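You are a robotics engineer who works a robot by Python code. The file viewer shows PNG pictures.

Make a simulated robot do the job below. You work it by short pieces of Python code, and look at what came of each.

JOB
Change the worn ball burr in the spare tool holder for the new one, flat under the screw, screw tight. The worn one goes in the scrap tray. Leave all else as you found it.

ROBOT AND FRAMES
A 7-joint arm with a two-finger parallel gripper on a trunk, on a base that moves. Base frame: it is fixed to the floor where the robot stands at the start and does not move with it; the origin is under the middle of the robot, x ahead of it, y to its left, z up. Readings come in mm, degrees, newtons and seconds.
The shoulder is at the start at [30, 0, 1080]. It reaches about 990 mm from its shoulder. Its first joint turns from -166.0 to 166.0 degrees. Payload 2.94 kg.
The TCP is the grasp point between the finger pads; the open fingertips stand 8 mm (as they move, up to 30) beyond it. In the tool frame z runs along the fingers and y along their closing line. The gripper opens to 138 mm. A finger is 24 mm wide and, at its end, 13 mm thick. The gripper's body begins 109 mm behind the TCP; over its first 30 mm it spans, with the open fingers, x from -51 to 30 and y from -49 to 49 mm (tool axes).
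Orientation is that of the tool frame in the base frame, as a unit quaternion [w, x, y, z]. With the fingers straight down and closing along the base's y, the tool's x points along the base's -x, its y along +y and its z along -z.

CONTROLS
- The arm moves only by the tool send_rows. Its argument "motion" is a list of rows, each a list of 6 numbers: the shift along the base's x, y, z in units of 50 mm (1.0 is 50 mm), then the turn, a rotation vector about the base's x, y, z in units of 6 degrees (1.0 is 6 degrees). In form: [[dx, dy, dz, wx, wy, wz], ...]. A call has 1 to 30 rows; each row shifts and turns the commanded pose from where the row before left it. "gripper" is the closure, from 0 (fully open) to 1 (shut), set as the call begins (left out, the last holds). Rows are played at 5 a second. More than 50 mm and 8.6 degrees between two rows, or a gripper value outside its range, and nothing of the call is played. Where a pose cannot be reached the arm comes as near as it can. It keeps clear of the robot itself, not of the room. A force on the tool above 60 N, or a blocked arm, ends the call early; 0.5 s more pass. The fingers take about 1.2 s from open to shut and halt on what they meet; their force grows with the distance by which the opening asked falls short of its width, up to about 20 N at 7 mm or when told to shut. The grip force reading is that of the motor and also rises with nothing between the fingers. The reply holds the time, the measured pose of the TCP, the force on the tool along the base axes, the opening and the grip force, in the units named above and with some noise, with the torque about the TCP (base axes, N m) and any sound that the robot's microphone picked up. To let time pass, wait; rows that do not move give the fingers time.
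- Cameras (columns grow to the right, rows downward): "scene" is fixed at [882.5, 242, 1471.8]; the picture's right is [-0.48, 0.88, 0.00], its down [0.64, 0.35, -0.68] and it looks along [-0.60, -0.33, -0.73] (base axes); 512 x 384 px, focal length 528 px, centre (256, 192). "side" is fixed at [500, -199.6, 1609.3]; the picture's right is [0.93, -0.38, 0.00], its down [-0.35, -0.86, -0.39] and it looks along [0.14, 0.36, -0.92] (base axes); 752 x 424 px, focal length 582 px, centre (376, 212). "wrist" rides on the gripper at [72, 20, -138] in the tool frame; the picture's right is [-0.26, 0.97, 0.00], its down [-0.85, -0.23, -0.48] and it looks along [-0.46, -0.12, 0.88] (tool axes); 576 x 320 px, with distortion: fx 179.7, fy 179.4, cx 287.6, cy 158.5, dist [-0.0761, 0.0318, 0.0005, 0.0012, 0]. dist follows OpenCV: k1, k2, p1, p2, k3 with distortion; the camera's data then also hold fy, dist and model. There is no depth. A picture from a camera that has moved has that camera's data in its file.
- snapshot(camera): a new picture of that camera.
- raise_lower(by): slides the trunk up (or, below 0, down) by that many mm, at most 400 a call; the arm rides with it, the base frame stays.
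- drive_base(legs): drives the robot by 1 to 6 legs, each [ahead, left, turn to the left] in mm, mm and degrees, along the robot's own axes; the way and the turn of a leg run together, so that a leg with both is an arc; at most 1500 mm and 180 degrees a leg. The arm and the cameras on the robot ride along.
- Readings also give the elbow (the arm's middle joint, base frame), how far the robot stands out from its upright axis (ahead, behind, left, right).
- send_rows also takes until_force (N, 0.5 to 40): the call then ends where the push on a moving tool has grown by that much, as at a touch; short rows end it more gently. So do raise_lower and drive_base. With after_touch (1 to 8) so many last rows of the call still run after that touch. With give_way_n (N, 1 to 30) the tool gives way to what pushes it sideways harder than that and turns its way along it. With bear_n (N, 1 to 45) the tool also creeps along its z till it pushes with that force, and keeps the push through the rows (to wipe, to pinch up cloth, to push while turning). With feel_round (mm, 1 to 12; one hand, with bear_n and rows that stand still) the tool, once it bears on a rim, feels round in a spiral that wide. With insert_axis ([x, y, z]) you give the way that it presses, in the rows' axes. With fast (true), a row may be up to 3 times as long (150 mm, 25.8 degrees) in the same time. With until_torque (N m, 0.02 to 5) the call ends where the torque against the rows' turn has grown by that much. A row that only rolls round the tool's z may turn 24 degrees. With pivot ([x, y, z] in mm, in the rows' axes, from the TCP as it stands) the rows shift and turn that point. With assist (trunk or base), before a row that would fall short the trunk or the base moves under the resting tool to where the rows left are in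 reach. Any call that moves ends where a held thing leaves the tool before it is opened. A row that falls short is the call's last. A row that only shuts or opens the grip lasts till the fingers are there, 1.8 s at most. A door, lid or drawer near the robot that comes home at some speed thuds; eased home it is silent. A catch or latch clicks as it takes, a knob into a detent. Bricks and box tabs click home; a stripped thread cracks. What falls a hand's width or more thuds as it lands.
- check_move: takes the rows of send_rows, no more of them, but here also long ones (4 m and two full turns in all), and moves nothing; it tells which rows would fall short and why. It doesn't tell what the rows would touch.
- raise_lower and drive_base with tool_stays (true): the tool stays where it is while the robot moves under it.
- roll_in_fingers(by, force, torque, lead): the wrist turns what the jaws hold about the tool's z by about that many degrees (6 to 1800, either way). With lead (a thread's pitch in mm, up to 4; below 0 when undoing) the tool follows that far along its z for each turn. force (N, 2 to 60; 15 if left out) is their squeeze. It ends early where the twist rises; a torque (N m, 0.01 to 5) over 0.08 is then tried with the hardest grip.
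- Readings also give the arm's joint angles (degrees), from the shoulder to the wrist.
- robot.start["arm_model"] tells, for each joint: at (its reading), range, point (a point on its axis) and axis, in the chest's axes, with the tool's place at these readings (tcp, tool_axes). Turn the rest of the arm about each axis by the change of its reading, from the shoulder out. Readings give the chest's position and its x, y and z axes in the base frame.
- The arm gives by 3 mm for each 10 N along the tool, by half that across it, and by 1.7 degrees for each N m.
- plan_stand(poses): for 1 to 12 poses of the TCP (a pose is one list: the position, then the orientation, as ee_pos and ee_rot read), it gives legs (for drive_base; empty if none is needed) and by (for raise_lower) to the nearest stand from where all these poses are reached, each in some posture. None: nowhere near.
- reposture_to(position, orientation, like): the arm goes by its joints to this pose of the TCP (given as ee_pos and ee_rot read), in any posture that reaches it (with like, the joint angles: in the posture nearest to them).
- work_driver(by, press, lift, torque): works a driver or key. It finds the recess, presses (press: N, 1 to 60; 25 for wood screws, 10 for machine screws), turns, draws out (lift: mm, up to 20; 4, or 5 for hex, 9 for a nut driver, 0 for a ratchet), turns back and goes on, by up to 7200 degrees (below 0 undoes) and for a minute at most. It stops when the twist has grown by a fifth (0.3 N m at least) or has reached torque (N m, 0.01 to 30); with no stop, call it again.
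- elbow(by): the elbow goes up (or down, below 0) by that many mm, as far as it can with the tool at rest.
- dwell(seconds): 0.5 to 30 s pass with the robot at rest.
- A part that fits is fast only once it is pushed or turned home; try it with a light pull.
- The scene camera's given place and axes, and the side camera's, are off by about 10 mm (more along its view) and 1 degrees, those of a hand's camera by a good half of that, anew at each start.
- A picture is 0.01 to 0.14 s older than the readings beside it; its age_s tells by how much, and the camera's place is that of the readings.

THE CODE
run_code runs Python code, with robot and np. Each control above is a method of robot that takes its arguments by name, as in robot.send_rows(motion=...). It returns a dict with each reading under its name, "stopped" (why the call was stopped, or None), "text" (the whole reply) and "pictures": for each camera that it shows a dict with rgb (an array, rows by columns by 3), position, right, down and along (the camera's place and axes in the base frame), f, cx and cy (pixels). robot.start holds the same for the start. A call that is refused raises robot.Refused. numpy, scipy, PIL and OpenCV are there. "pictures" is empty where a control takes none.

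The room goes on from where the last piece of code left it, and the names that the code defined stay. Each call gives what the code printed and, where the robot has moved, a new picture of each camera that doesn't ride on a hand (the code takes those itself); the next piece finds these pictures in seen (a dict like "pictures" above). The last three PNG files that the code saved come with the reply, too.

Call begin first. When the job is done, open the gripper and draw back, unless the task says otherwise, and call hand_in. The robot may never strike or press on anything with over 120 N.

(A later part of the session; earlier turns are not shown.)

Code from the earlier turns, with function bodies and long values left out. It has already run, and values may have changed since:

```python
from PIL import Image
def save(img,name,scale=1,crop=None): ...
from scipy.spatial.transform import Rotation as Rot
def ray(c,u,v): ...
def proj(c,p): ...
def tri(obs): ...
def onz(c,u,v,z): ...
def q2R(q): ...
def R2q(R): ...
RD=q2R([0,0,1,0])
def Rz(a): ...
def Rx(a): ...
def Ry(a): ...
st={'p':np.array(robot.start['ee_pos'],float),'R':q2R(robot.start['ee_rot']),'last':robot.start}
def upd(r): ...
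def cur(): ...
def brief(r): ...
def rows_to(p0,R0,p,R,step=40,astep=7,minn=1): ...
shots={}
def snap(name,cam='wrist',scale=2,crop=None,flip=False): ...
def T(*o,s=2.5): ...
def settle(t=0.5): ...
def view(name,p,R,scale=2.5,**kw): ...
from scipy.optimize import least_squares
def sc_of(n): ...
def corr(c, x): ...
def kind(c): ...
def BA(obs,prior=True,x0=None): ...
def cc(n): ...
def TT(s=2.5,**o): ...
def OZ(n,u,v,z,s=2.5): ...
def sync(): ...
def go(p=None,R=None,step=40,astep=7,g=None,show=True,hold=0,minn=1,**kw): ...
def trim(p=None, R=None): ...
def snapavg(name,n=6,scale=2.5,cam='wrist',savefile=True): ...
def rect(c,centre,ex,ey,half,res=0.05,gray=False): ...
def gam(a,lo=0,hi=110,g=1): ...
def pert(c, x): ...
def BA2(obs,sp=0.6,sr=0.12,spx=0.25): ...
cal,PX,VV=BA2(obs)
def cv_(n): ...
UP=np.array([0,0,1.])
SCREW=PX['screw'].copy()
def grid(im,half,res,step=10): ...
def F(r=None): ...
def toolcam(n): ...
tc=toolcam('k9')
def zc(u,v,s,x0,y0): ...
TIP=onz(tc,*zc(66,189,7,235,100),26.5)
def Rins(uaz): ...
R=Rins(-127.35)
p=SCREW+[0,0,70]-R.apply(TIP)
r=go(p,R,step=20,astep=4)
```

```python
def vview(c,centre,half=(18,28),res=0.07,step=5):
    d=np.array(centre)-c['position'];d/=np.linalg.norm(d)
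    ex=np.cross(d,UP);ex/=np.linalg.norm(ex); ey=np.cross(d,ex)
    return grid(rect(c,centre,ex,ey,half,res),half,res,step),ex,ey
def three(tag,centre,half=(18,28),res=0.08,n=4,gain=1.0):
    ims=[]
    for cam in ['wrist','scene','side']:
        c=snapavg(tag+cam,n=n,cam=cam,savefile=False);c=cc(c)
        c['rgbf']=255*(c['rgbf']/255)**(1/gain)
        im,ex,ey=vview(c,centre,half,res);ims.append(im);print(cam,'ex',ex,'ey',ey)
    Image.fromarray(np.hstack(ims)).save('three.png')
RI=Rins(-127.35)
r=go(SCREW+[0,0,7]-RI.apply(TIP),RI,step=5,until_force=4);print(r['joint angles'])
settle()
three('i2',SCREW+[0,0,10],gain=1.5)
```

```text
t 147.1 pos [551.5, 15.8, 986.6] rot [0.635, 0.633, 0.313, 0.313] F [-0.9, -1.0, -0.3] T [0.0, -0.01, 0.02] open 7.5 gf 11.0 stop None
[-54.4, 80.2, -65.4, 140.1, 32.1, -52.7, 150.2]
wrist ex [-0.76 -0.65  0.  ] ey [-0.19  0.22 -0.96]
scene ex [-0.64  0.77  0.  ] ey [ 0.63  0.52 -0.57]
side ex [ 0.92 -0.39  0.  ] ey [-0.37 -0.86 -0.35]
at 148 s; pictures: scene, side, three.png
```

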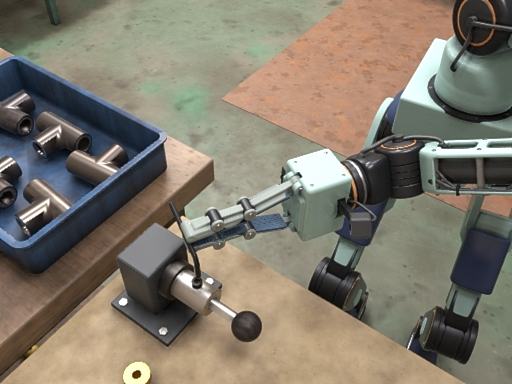

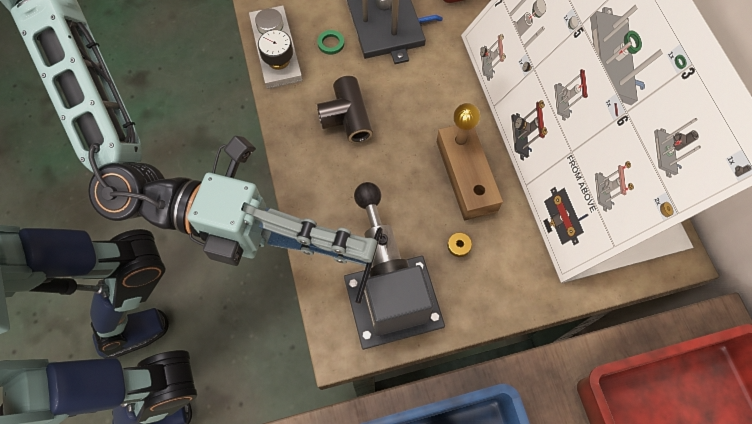

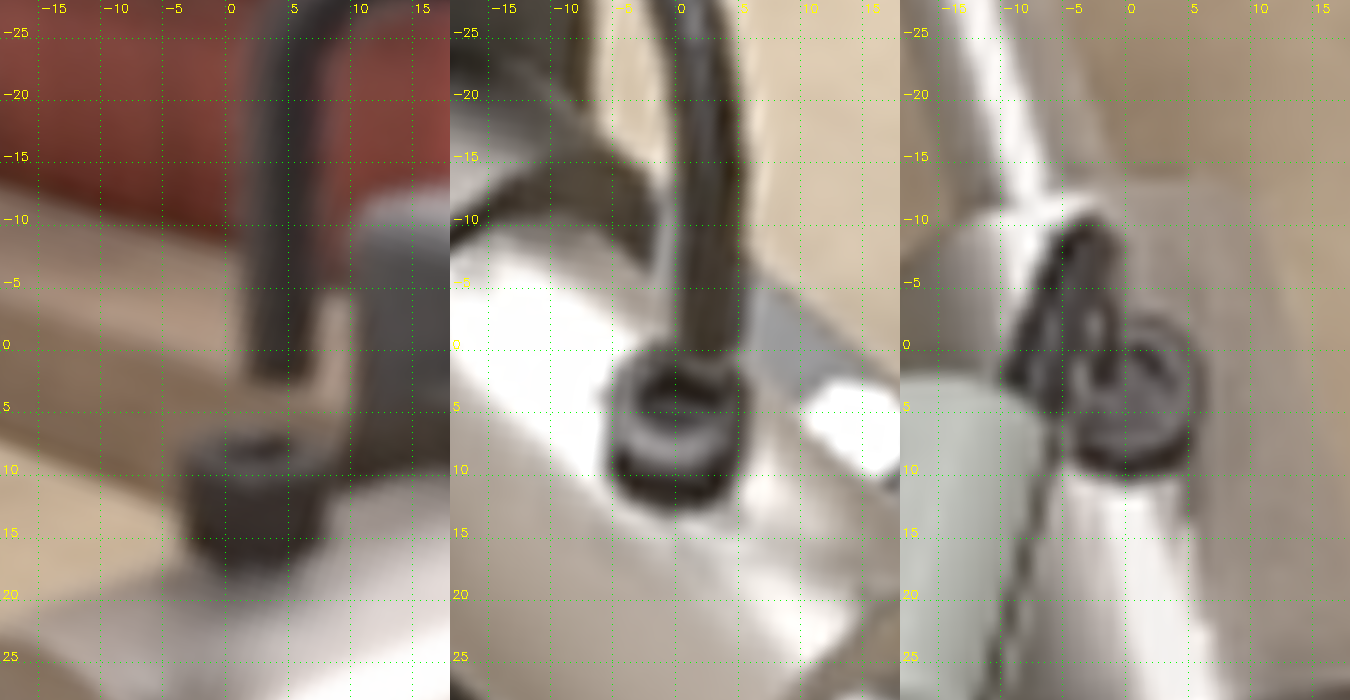

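```python
r=go(st['p']+[3.1,-0.9,-2.5],RI,step=2,hold=2)
settle()
three('i3',SCREW+[0,0,5],half=(12,18),res=0.05,gain=1.6)
```

```text
t 148.7 pos [554.6, 15.7, 984.1] rot [0.635, 0.633, 0.313, 0.313] F [-0.4, -0.9, -0.6] T [0.04, 0.0, -0.02] open 7.5 gf 11.6 stop None
wrist ex [-0.77 -0.64  0.  ] ey [-0.2   0.24 -0.95]
scene ex [-0.64  0.77  0.  ] ey [ 0.64  0.52 -0.57]
side ex [ 0.92 -0.39  0.  ] ey [-0.37 -0.86 -0.35]
at 149 s; pictures: scene, side, three.png
```

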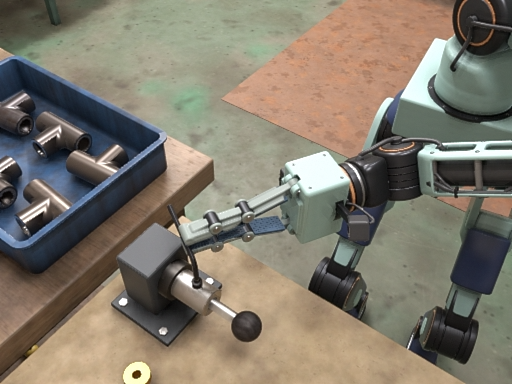

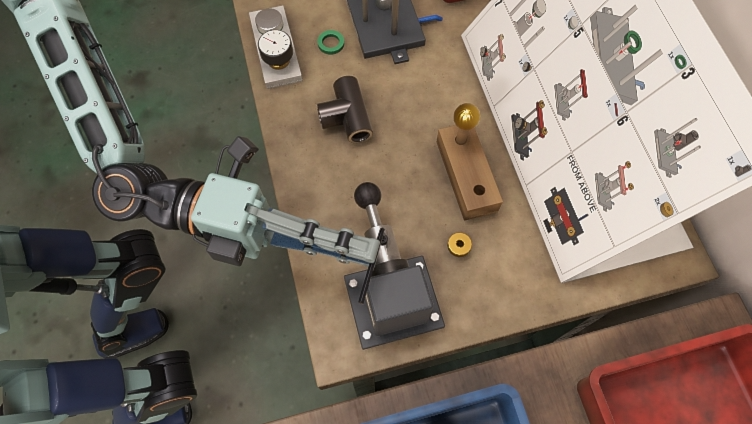

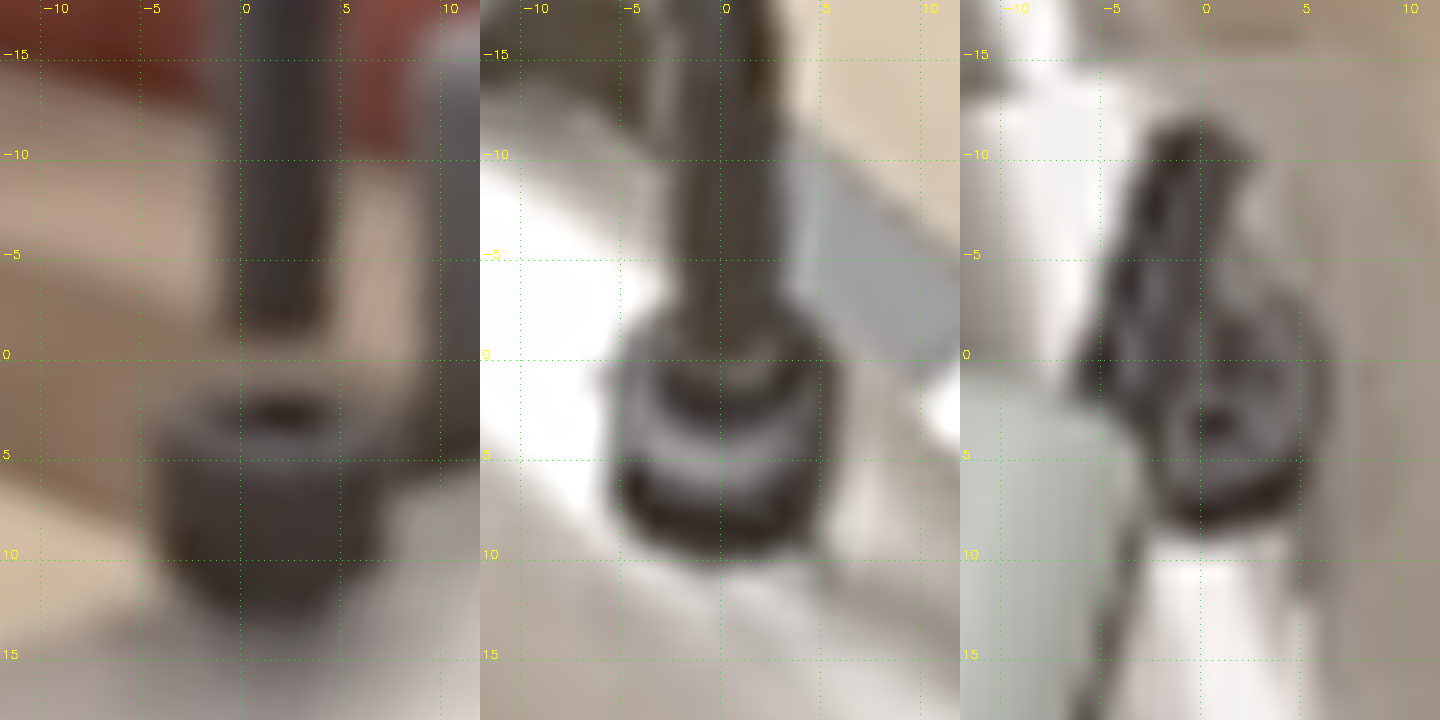

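```python
r=go(st['p']+[0,0,-11],RI,step=0.5,until_force=2.5)
r=settle();print(cur()[0],F(),r['ft_torque'])
three('i4',SCREW+[0,0,5],half=(12,18),res=0.05,gain=1.6)
```

```text
!! stopped in row 22: the force on the tool changed by as much as was asked; the commanded pose now lies on the row's line, as far along as the tool got []
t 154.2 pos [556.0, 16.1, 975.0] rot [0.635, 0.634, 0.312, 0.313] F [-0.1, -0.1, 2.2] T [0.03, -0.04, -0.04] open 7.5 gf 10.8 stop stopped in row 22: the force on the tool changed by as much as was asked; the commanded pose now lies on the row's line, as far along as the tool got
[556.   16.1 975.1] [ 0.06 -0.11  0.61] [-0.03, -0.02, 0.0]
wrist ex [-0.77 -0.63  0.  ] ey [-0.17  0.2  -0.96]
scene ex [-0.64  0.77  0.  ] ey [ 0.64  0.52 -0.57]
side ex [ 0.92 -0.39  0.  ] ey [-0.37 -0.86 -0.35]
at 155 s; pictures: scene, side, three.png
```

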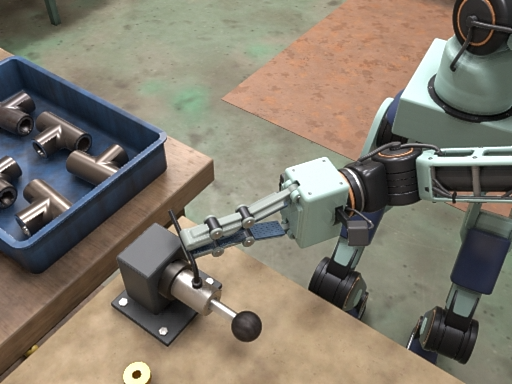

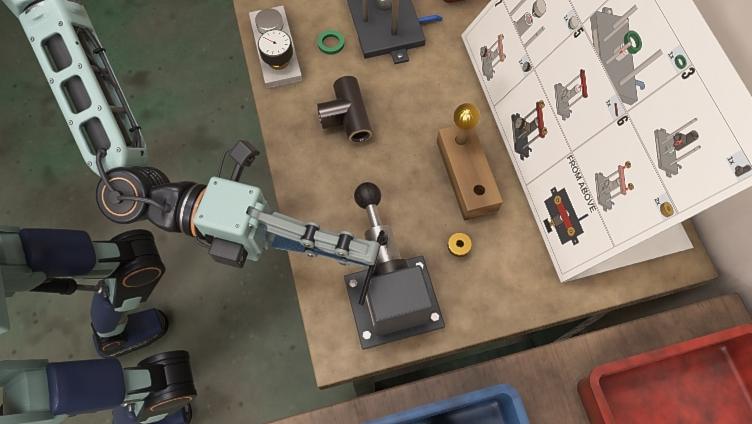

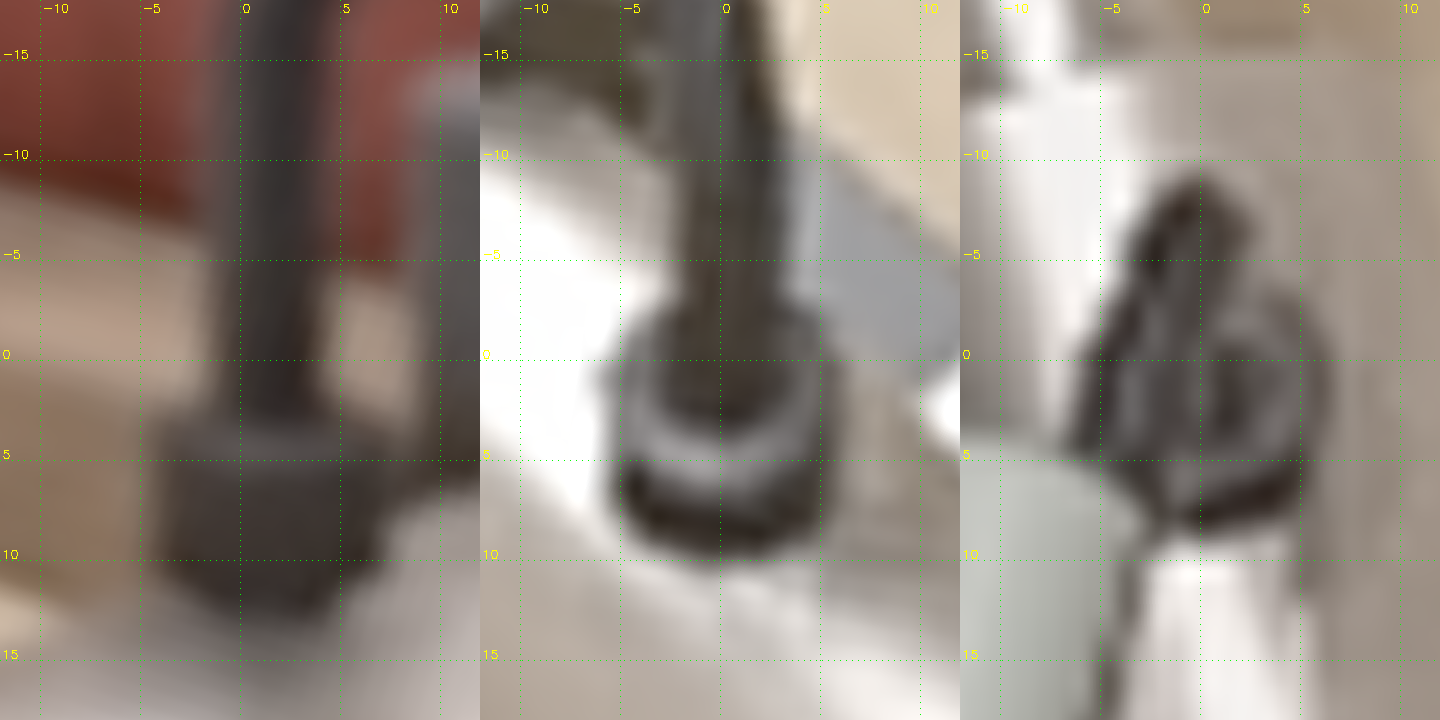

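```python
r=go(st['p']+[0,0,-1.0],RI,hold=3,show=False);print(cur()[0],F(),r['ft_torque'])
snapavg('i5',n=3,savefile=False)
r=go(st['p']+[0,0,0.8],RI,hold=3,show=False);print(cur()[0],F(),r['ft_torque'])
POSE_INS=(cur()[0].copy(),RI)
r=go(g=0.90,hold=5);print(F())
settle(1)
snapavg('i6',n=3,savefile=False)
save(gam(np.hstack([shots[n]['rgbf'][90:190,225:315] for n in ['i3wrist','i5','i6']]),0,255,0.7),'kk.png',5)
```

```text
[556.   15.8 974.9] [-0.89 -1.23  2.5 ] [0.01, -0.04, -0.05]
[556.1  15.8 975.1] [ 0.13 -0.54  0.88] [-0.04, 0.03, 0.01]
t 158.1 pos [556.0, 15.7, 975.1] rot [0.634, 0.632, 0.314, 0.316] F [-0.6, -0.6, 0.2] T [0.01, 0.01, 0.02] open 13.3 gf 0.2 stop None
[0.1  0.12 0.11]
at 159 s; pictures: scene, side, kk.png
```

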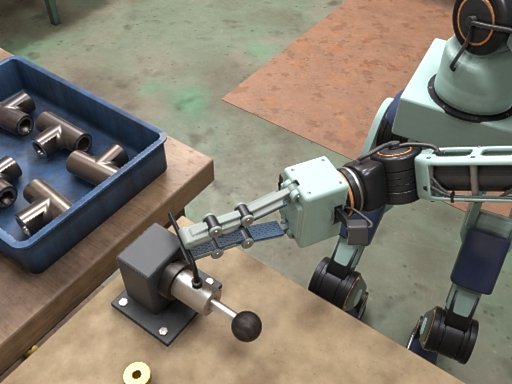

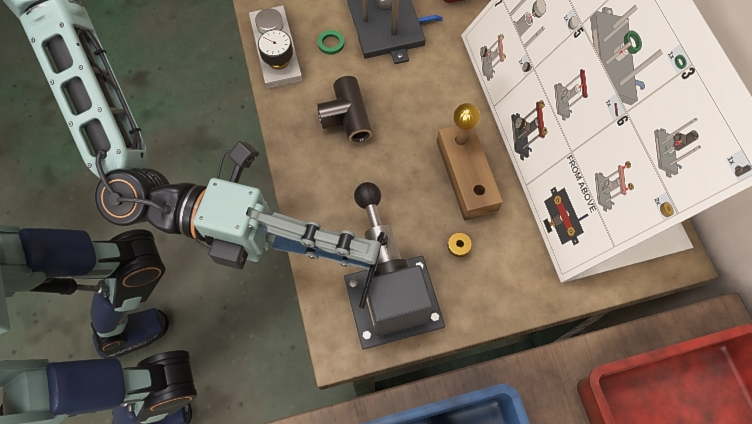

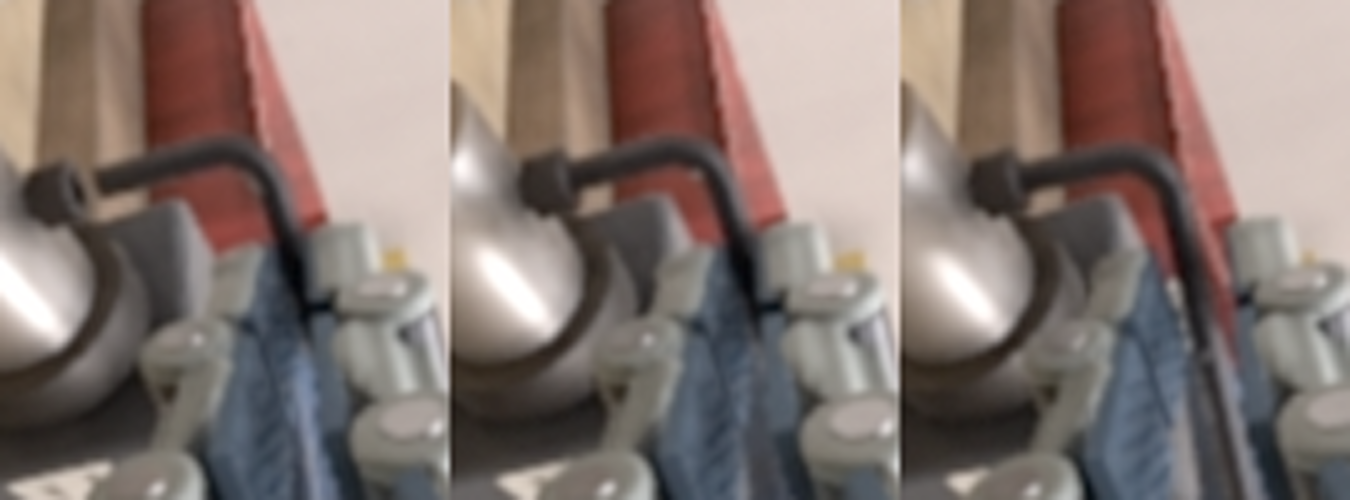

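```python
r=go(g=0.86,hold=5,show=False);settle(1);snapavg('i7',n=3,savefile=False)
r=go(g=0.80,hold=5);settle(2);snapavg('i8',n=3,savefile=False)
save(gam(np.hstack([shots[n]['rgbf'][90:210,225:315] for n in ['i6','i7','i8']]),0,255,0.7),'kk.png',5)
```

```text
t 163.3 pos [556.0, 15.7, 975.1] rot [0.634, 0.632, 0.314, 0.316] F [0.1, 0.6, 0.5] T [0.01, -0.01, 0.0] open 27.7 gf 0.1 stop None
at 165 s; pictures: scene, side, kk.png
```

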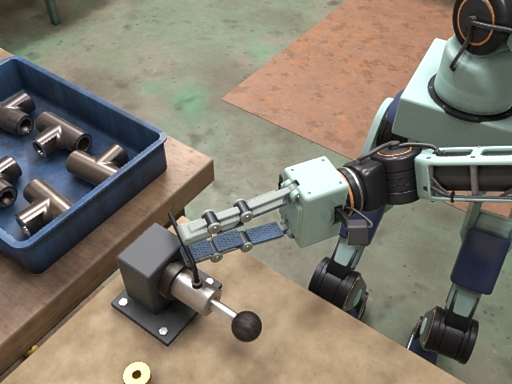

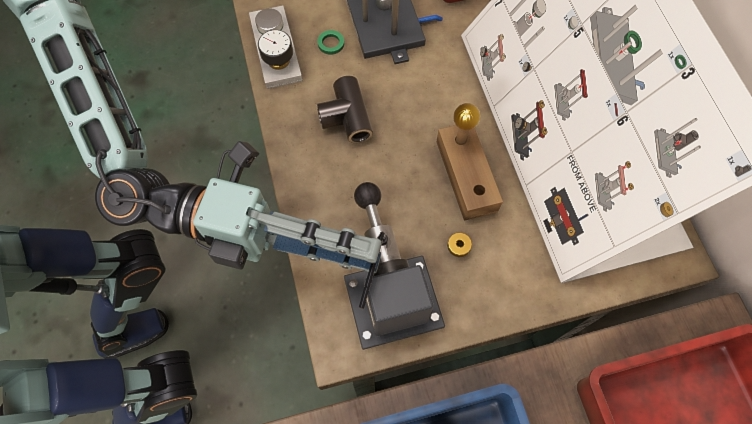

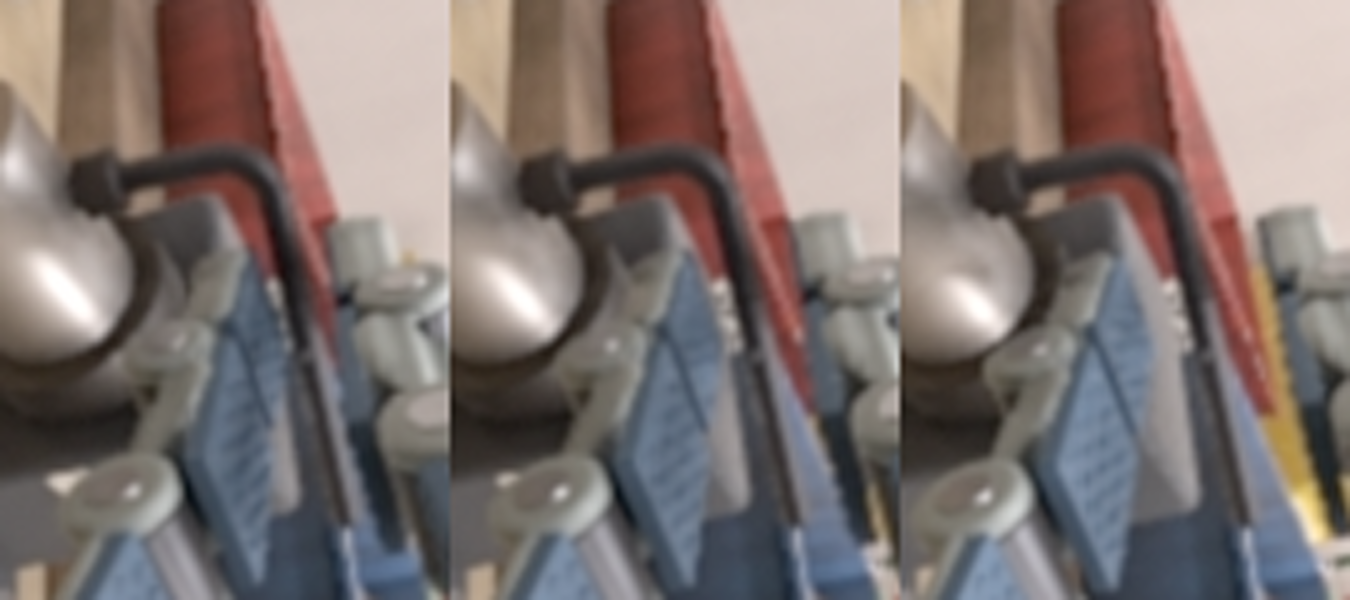

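```python
zt=RI.apply([0,0,1])
r=go(st['p']-zt*25+[0,0,3],RI,step=4,until_force=3)
snapavg('i9',n=3)
r=go(st['p']+[0,0,70],RI,step=15)
U0=-127.35
def uvec(a): return np.array([np.cos(np.radians(a)),np.sin(np.radians(a)),0])
pc=SCREW+uvec(U0)*60
r=go([pc[0],pc[1]+30,1080],Rz(U0)*RD,step=20,astep=5);print(r['joint angles'])
r=upd(robot.drive_base(legs=[[100,-120,0]],tool_stays=True));print(r['text']);sync()
```

```text
t 167.2 pos [535.6, 31.7, 978.0] rot [0.634, 0.632, 0.314, 0.316] F [0.2, 0.4, 0.4] T [0.0, -0.01, 0.0] open 27.7 gf 0.1 stop None
t 168.7 pos [535.1, 31.6, 1047.6] rot [0.632, 0.633, 0.316, 0.315] F [-0.9, 0.8, 0.7] T [0.0, -0.05, -0.02] open 27.7 gf 0.0 stop None
t 173.0 pos [558.0, 11.5, 1079.5] rot [-0.003, 0.896, 0.444, 0.003] F [0.7, 0.2, 0.6] T [0.03, 0.0, 0.03] open 27.7 gf 0.0 stop None
[-0.9, 33.1, -39.1, 72.1, 20.8, 81.8, 90.8]
time: 176.8
ee_pos: [557.8, 10.4, 1079.6]
ee_rot: [-0.002, 0.896, 0.444, 0.003]
wrist_force: [1.2, 0.3, -0.3]
ft_torque: [0.01, 0.0, 0.03]
opening: 27.7
gripper_force: 0.0
joint angles: [-22.7, 9.1, -40.1, 102.5, 6.7, 70.6, 108.0]
elbow: [236.6, 116.1, 1437.8]
trunk travel left (down, up): [-304.0, 149.0]
robot x, y, heading: [126.0, 104.2, 0.2]
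stands out: [521.0, 283.0, 283.0, 283.0]
chest position: [120.2, 105.7, 1084.2]
chest axes: [[1.0, 0.0015, 0.0002], [-0.0015, 1.0, -0.0001], [-0.0002, 0.0001, 1.0]]
stops so far: 1
at 177 s; pictures: scene, side, i9.png
```

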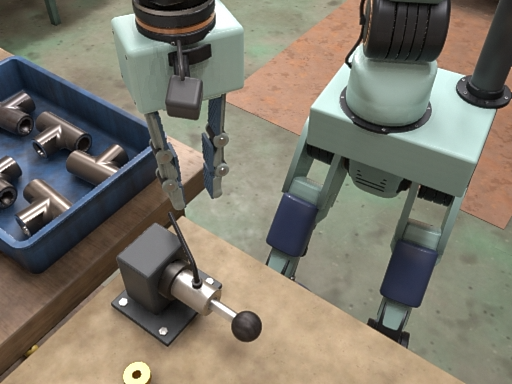

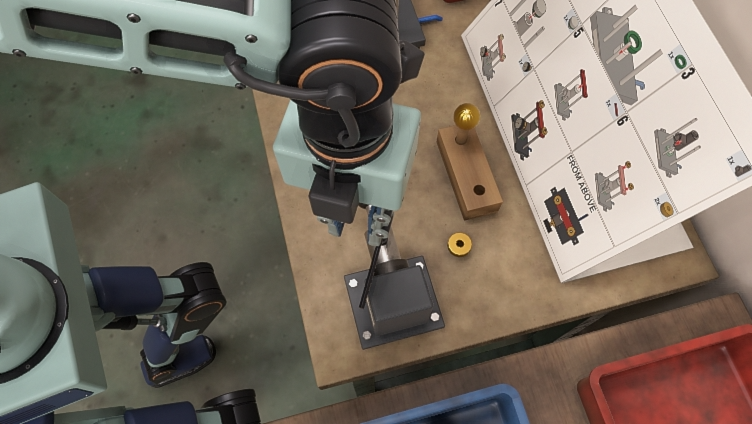

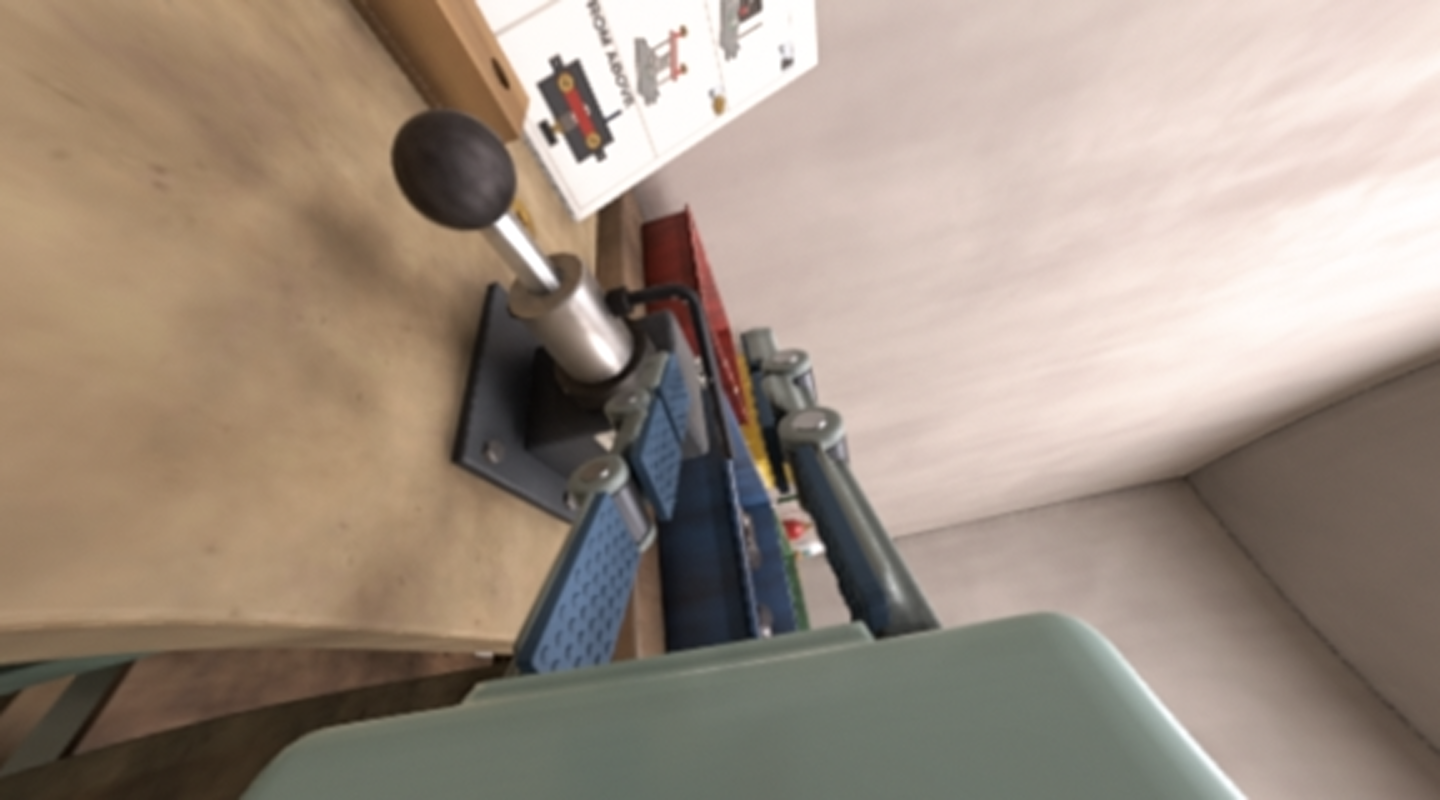

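```python
view('m1',[pc[0],pc[1],1025],Rz(U0)*RD,step=15)
m2=snapavg('m1scene',cam='scene',n=2,savefile=False);m3=snapavg('m1side',cam='side',n=2,savefile=False)
save(m2['rgb'],'ms.png',8,(140,190,240,310))
```

```text
m1 [560.7, -19.5, 1024.7] [0.001, 0.896, 0.443, -0.002] [-18.1, 14.3, -40.5, 106.6, 10.1, 62.9, 101.2]
at 179 s; pictures: scene, side, m1.png, ms.png
```

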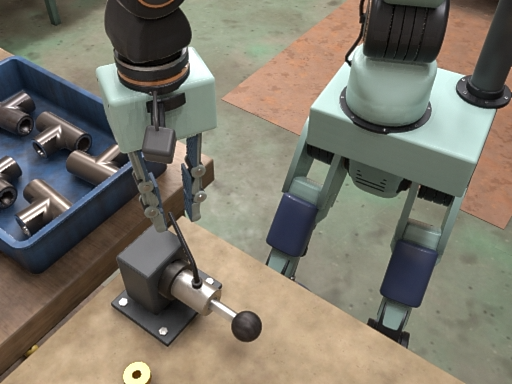

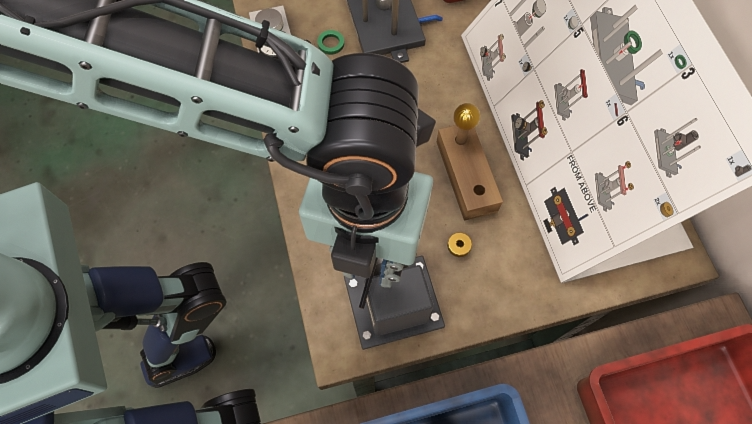

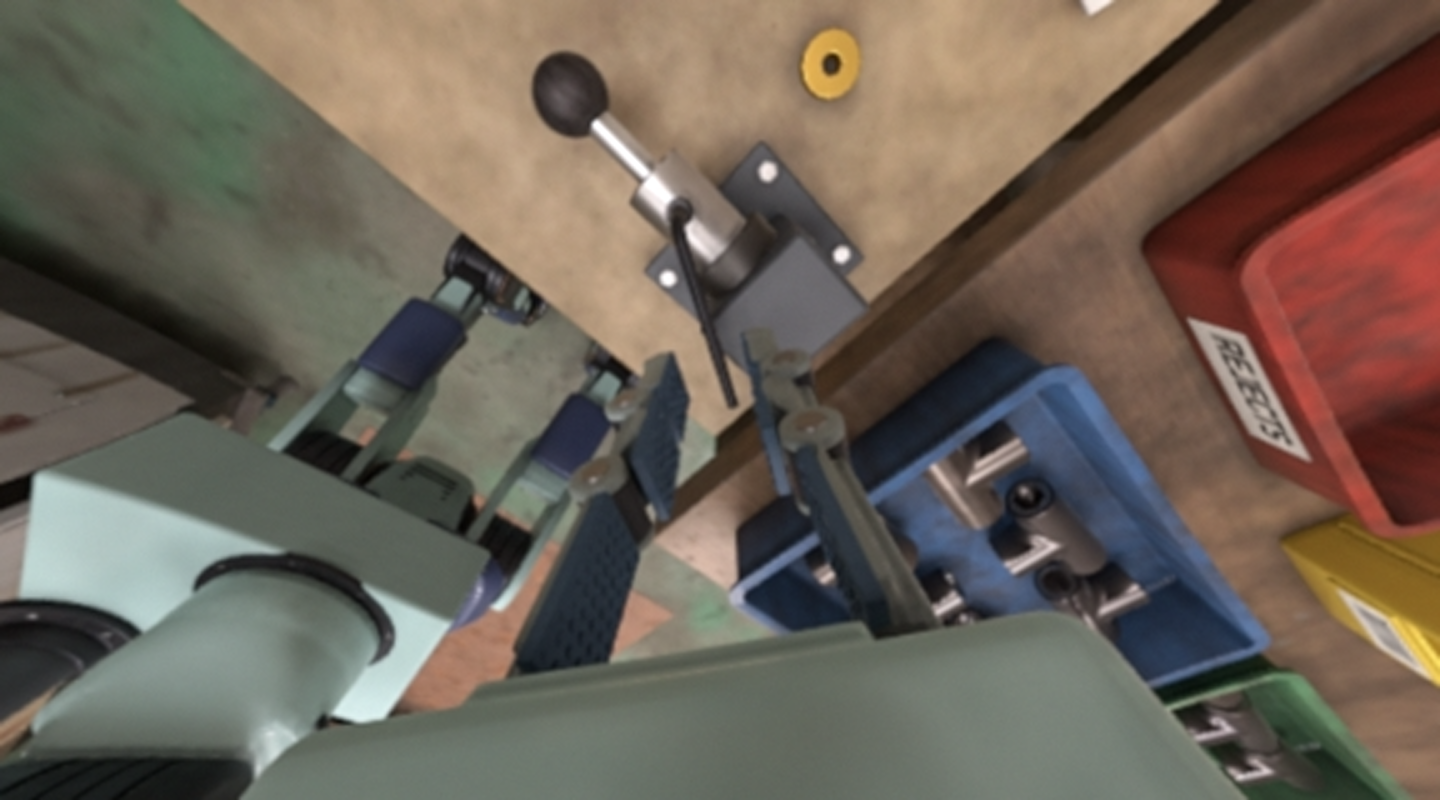

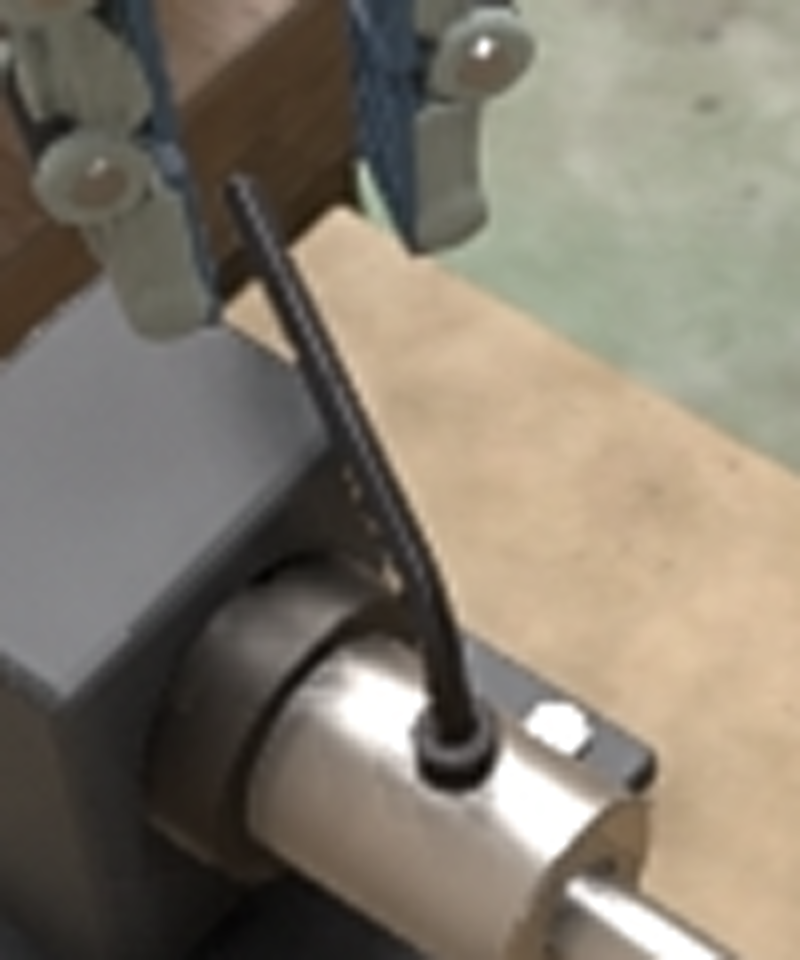

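```python
def pnp(n,known,s=2.5,sp=0.8,sr=0.15):
    c=cc(n);X=np.array([PX[k] for k in known]);uv=np.array([[(u+.5)/s-.5,(v+.5)/s-.5] for u,v in known.values()])
    f=lambda x:np.r_[(proj(pert(c,x),X)-uv).ravel()/0.25,x/np.r_[[sp]*3,[sr]*3]]
    s_=least_squares(f,np.zeros(6));VV[n]=s_.x;print('pnp',s_.x,(f(s_.x)[:-6]*0.25).round(1))
pnp('m1',dict(ball=(570,94),nut=(831,64),boltA=(668,278),boltC=(768,171),boltD=(841,254)))
e,res=tri([(cv_('m1'),732.5/2.5-.5,406.5/2.5-.5),(cc('m1scene'),*zc(237,181,8,140,190)),(cc('m1side'),362,307),(cc('i9'),728.5/2.5-.5,457.5/2.5-.5)])
print(e,res,np.degrees(np.arctan2(*(e-SCREW)[[1,0]])),np.linalg.norm((e-SCREW)[:2]))
b=onz(cv_('m1'),676.5/2.5-.5,220.5/2.5-.5,974);print(b,np.degrees(np.arctan2(*(e-b)[[1,0]])))
def arc_rows(p,R,centre,deg,step=6,lead=0):
    n=int(np.ceil(abs(deg)/step));rows=[];d=deg/n;p=np.array(p,float);c=np.array([centre[0],centre[1],p[2]])
    for i in range(n):
        q=c+Rz(d).apply(p-c);dz=lead*d/360
        rows.append([float((q-p)[0]/50),float((q-p)[1]/50),dz/50,0,0,d/6]);p=q
    return rows
rows=[[0,0,-0.65,0,0,0]]+arc_rows(st['p'],st['R'],SCREW,290,step=10)
print(robot.check_move(motion=rows)['text'])
```

```text
pnp [-0.04 -0.48  0.57 -0.1  -0.12  0.08] [ 0.   0.3  0.2 -0.2 -0.2 -0.1 -0.1 -0.2  0.1  0.3]
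[537.75 -46.87 968.15] [0.57, 1.0, 2.34, 1.68] -127.2869348303752 94.15273821056927
[594.64  26.75 974.  ] -127.69742916369773
every row is in reach
at 179 s; pictures: scene, side
```

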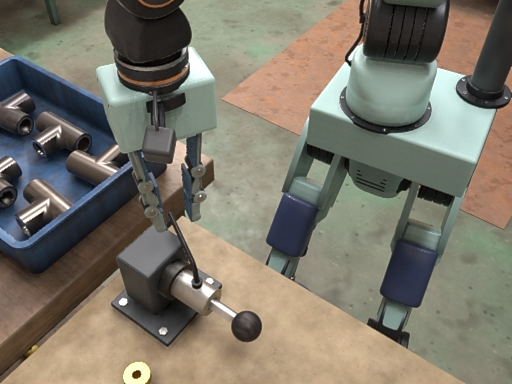

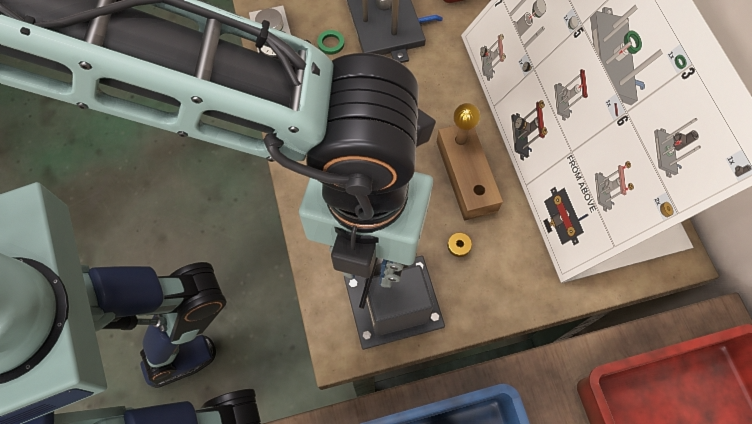

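```python
def tq(r=None):
    r=r or st['last'];p=np.array(r['ee_pos']);f=F(r)
    return float(r['ft_torque'][2]+np.cross((p-SCREW)/1000,f)[2])
def yaw_now():
    x=cur()[1].apply([1,0,0]);return float(np.degrees(np.arctan2(-x[1],-x[0])))
def state(tag=''):
    r=st['last'];p=cur()[0];d=p-SCREW;az=np.degrees(np.arctan2(d[1],d[0]));u=uvec(az);t=uvec(az+90);f=F()
    print(tag,'az %.1f yaw %.1f r %.1f z %.1f | Fr %.1f Ft %.1f Fz %.1f | Tr %.2f Tt %.2f Tz %.2f | tq %.2f | open %.1f gf %.1f J7 %.0f'%(az,yaw_now(),np.hypot(*d[:2]),p[2],f@u,f@t,f[2],np.dot(r['ft_torque'],u),np.dot(r['ft_torque'],t),r['ft_torque'][2],tq(),r['opening'],r['gripper_force'],r['joint angles'][6]))
U=-127.4
pc=SCREW+uvec(U)*60
off=cur()[0]-st['p'];print('meas-cmd',off)
r=go([pc[0]-1,pc[1],990],Rz(U)*RD,step=4,until_force=3);settle();state()
r=go(g=0.93,hold=4,show=False);state()
r=go(g=1.0,hold=5,show=False);state()
snapavg('m4',n=2)
```

```text
meas-cmd [ 2.31  0.16 -0.3 ]
t 181.0 pos [558.7, -20.0, 990.5] rot [0.001, 0.896, 0.443, -0.002] F [-0.7, -0.6, 0.2] T [-0.01, 0.01, -0.01] open 27.7 gf 0.1 stop None
 az -127.2 yaw -127.4 r 60.2 z 990.7 | Fr -0.2 Ft -0.5 Fz 0.3 | Tr 0.00 Tt 0.00 Tz -0.01 | tq -0.04 | open 27.7 gf 0.1 J7 99
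 az -127.2 yaw -127.4 r 60.2 z 990.7 | Fr -0.1 Ft 0.0 Fz -0.1 | Tr -0.01 Tt 0.00 Tz 0.01 | tq 0.01 | open 9.6 gf 0.2 J7 99
 az -127.1 yaw -127.4 r 60.1 z 990.6 | Fr 0.0 Ft 0.1 Fz 0.0 | Tr -0.00 Tt 0.02 Tz -0.01 | tq -0.00 | open 6.1 gf 18.8 J7 99
at 185 s; pictures: scene, side, m4.png
```

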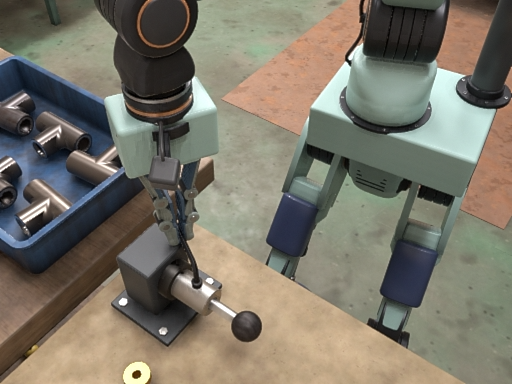

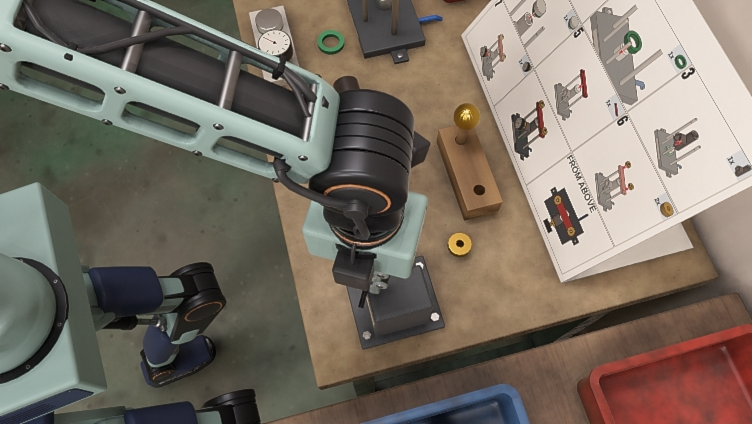

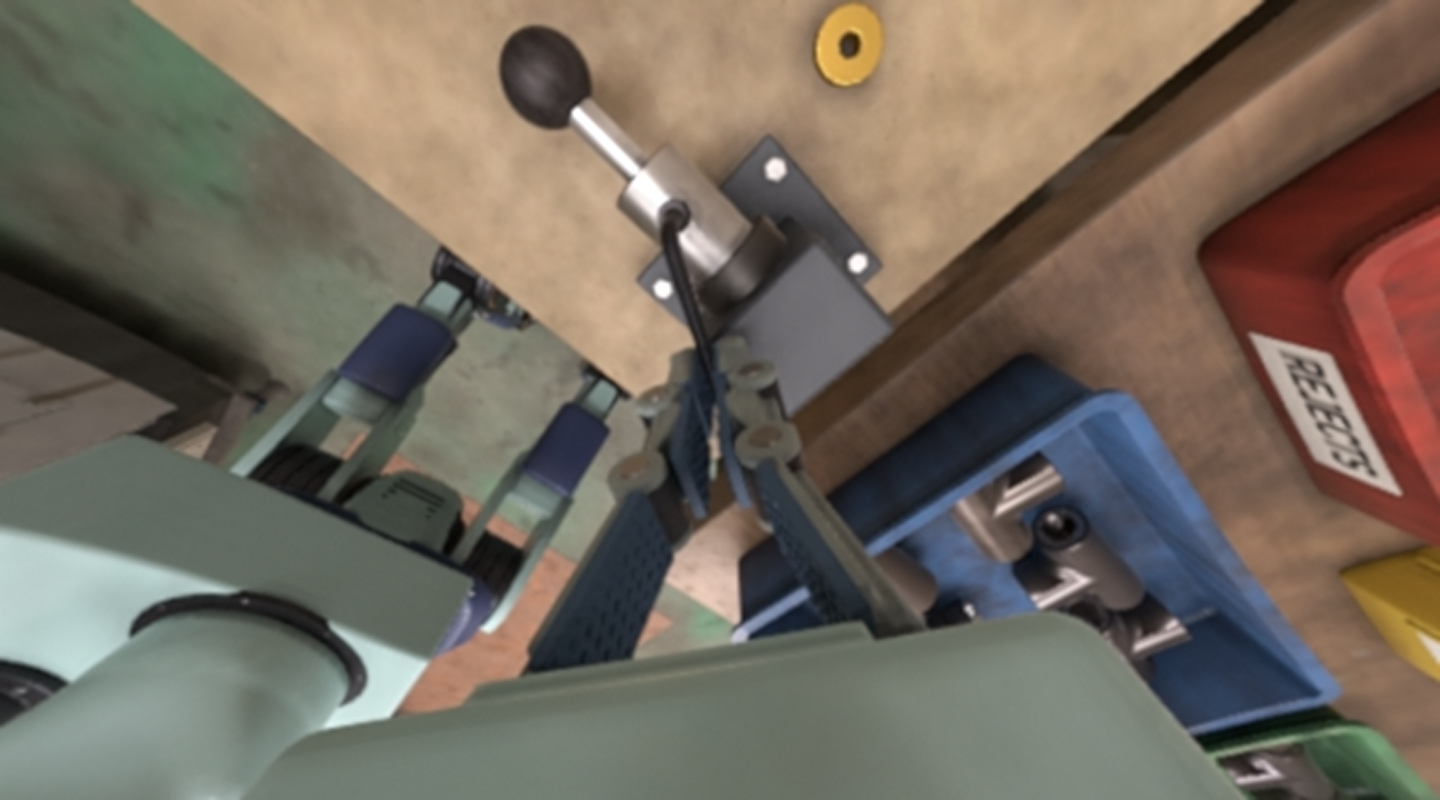

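```python
sync()
turned=0.0
def crank(deg,step=3,lead=0,hold=3,**kw):
    global turned
    rows=arc_rows(st['p'],st['R'],SCREW,deg,step,lead)
    r=upd(robot.send_rows(motion=rows+[[0]*6]*hold,**kw))
    if r['stopped'] or 'out of reach' in r['text']:
        print('!!',r['stopped'],[l for l in r['text'].split('\n') if 'reach' in l]);y0=np.degrees(np.arctan2(*(-st['R'].apply([1,0,0]))[[1,0]]));sync();turned+=(yaw_now()-y0+180)%360-180
    else:
        c=np.array([SCREW[0],SCREW[1],st['p'][2]]);st['p']=c+Rz(deg).apply(st['p']-c)+[0,0,lead*deg/360];st['R']=Rz(deg)*st['R'];turned+=deg
    snd=[l for l in r['text'].split('\n') if 'sound' in l or 'heard' in l]
    if snd: print(snd)
    return r
for i in range(12):
    r=crank(1.5,1.5);state('%.1f'%turned)
    if abs(tq())>1.5 or r['stopped']: break
snapavg('m5',n=2)
```

```text
1.5 az -125.6 yaw -125.8 r 60.3 z 991.3 | Fr 0.7 Ft -0.1 Fz -0.0 | Tr 0.04 Tt -0.07 Tz 0.01 | tq 0.00 | open 6.1 gf 19.3 J7 98
3.0 az -125.1 yaw -124.5 r 59.1 z 990.4 | Fr 1.6 Ft -1.6 Fz 0.2 | Tr -0.06 Tt -0.26 Tz -0.14 | tq -0.23 | open 6.1 gf 18.8 J7 96
4.5 az -123.3 yaw -123.3 r 61.0 z 991.9 | Fr 1.4 Ft -2.7 Fz 2.0 | Tr -0.09 Tt -0.27 Tz -0.18 | tq -0.35 | open 6.1 gf 18.9 J7 96
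6.0 az -121.3 yaw -121.7 r 60.6 z 991.2 | Fr 1.6 Ft -4.7 Fz 2.7 | Tr -0.09 Tt -0.27 Tz -0.26 | tq -0.55 | open 6.1 gf 19.0 J7 94
7.5 az -119.5 yaw -120.3 r 60.5 z 991.8 | Fr 0.7 Ft -5.3 Fz 3.7 | Tr -0.15 Tt -0.29 Tz -0.26 | tq -0.58 | open 6.1 gf 19.1 J7 92
9.0 az -118.8 yaw -118.8 r 60.0 z 991.5 | Fr 0.1 Ft -4.2 Fz 3.5 | Tr -0.12 Tt -0.27 Tz -0.30 | tq -0.55 | open 6.1 gf 19.2 J7 91
10.5 az -117.0 yaw -117.2 r 60.2 z 992.1 | Fr -0.2 Ft -4.8 Fz 5.4 | Tr -0.12 Tt -0.21 Tz -0.31 | tq -0.60 | open 6.1 gf 18.9 J7 89
12.0 az -115.0 yaw -116.0 r 59.2 z 992.0 | Fr 0.5 Ft -4.0 Fz 3.3 | Tr -0.14 Tt -0.24 Tz -0.32 | tq -0.56 | open 6.1 gf 18.9 J7 88
13.5 az -114.8 yaw -114.4 r 58.4 z 993.0 | Fr 1.4 Ft -3.6 Fz 4.3 | Tr -0.10 Tt -0.16 Tz -0.26 | tq -0.47 | open 6.1 gf 18.6 J7 86
15.0 az -112.8 yaw -113.0 r 59.1 z 992.7 | Fr 0.8 Ft -2.8 Fz 4.6 | Tr -0.10 Tt -0.22 Tz -0.37 | tq -0.54 | open 6.5 gf 19.9 J7 85
16.5 az -111.4 yaw -111.6 r 58.7 z 991.2 | Fr 0.6 Ft -3.0 Fz 4.4 | Tr -0.12 Tt -0.11 Tz -0.34 | tq -0.52 | open 6.5 gf 18.4 J7 84
18.0 az -109.0 yaw -110.1 r 60.2 z 992.9 | Fr -0.6 Ft -3.6 Fz 4.1 | Tr -0.13 Tt -0.13 Tz -0.30 | tq -0.51 | open 6.1 gf 18.8 J7 82
at 196 s; pictures: scene, side, m5.png
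```

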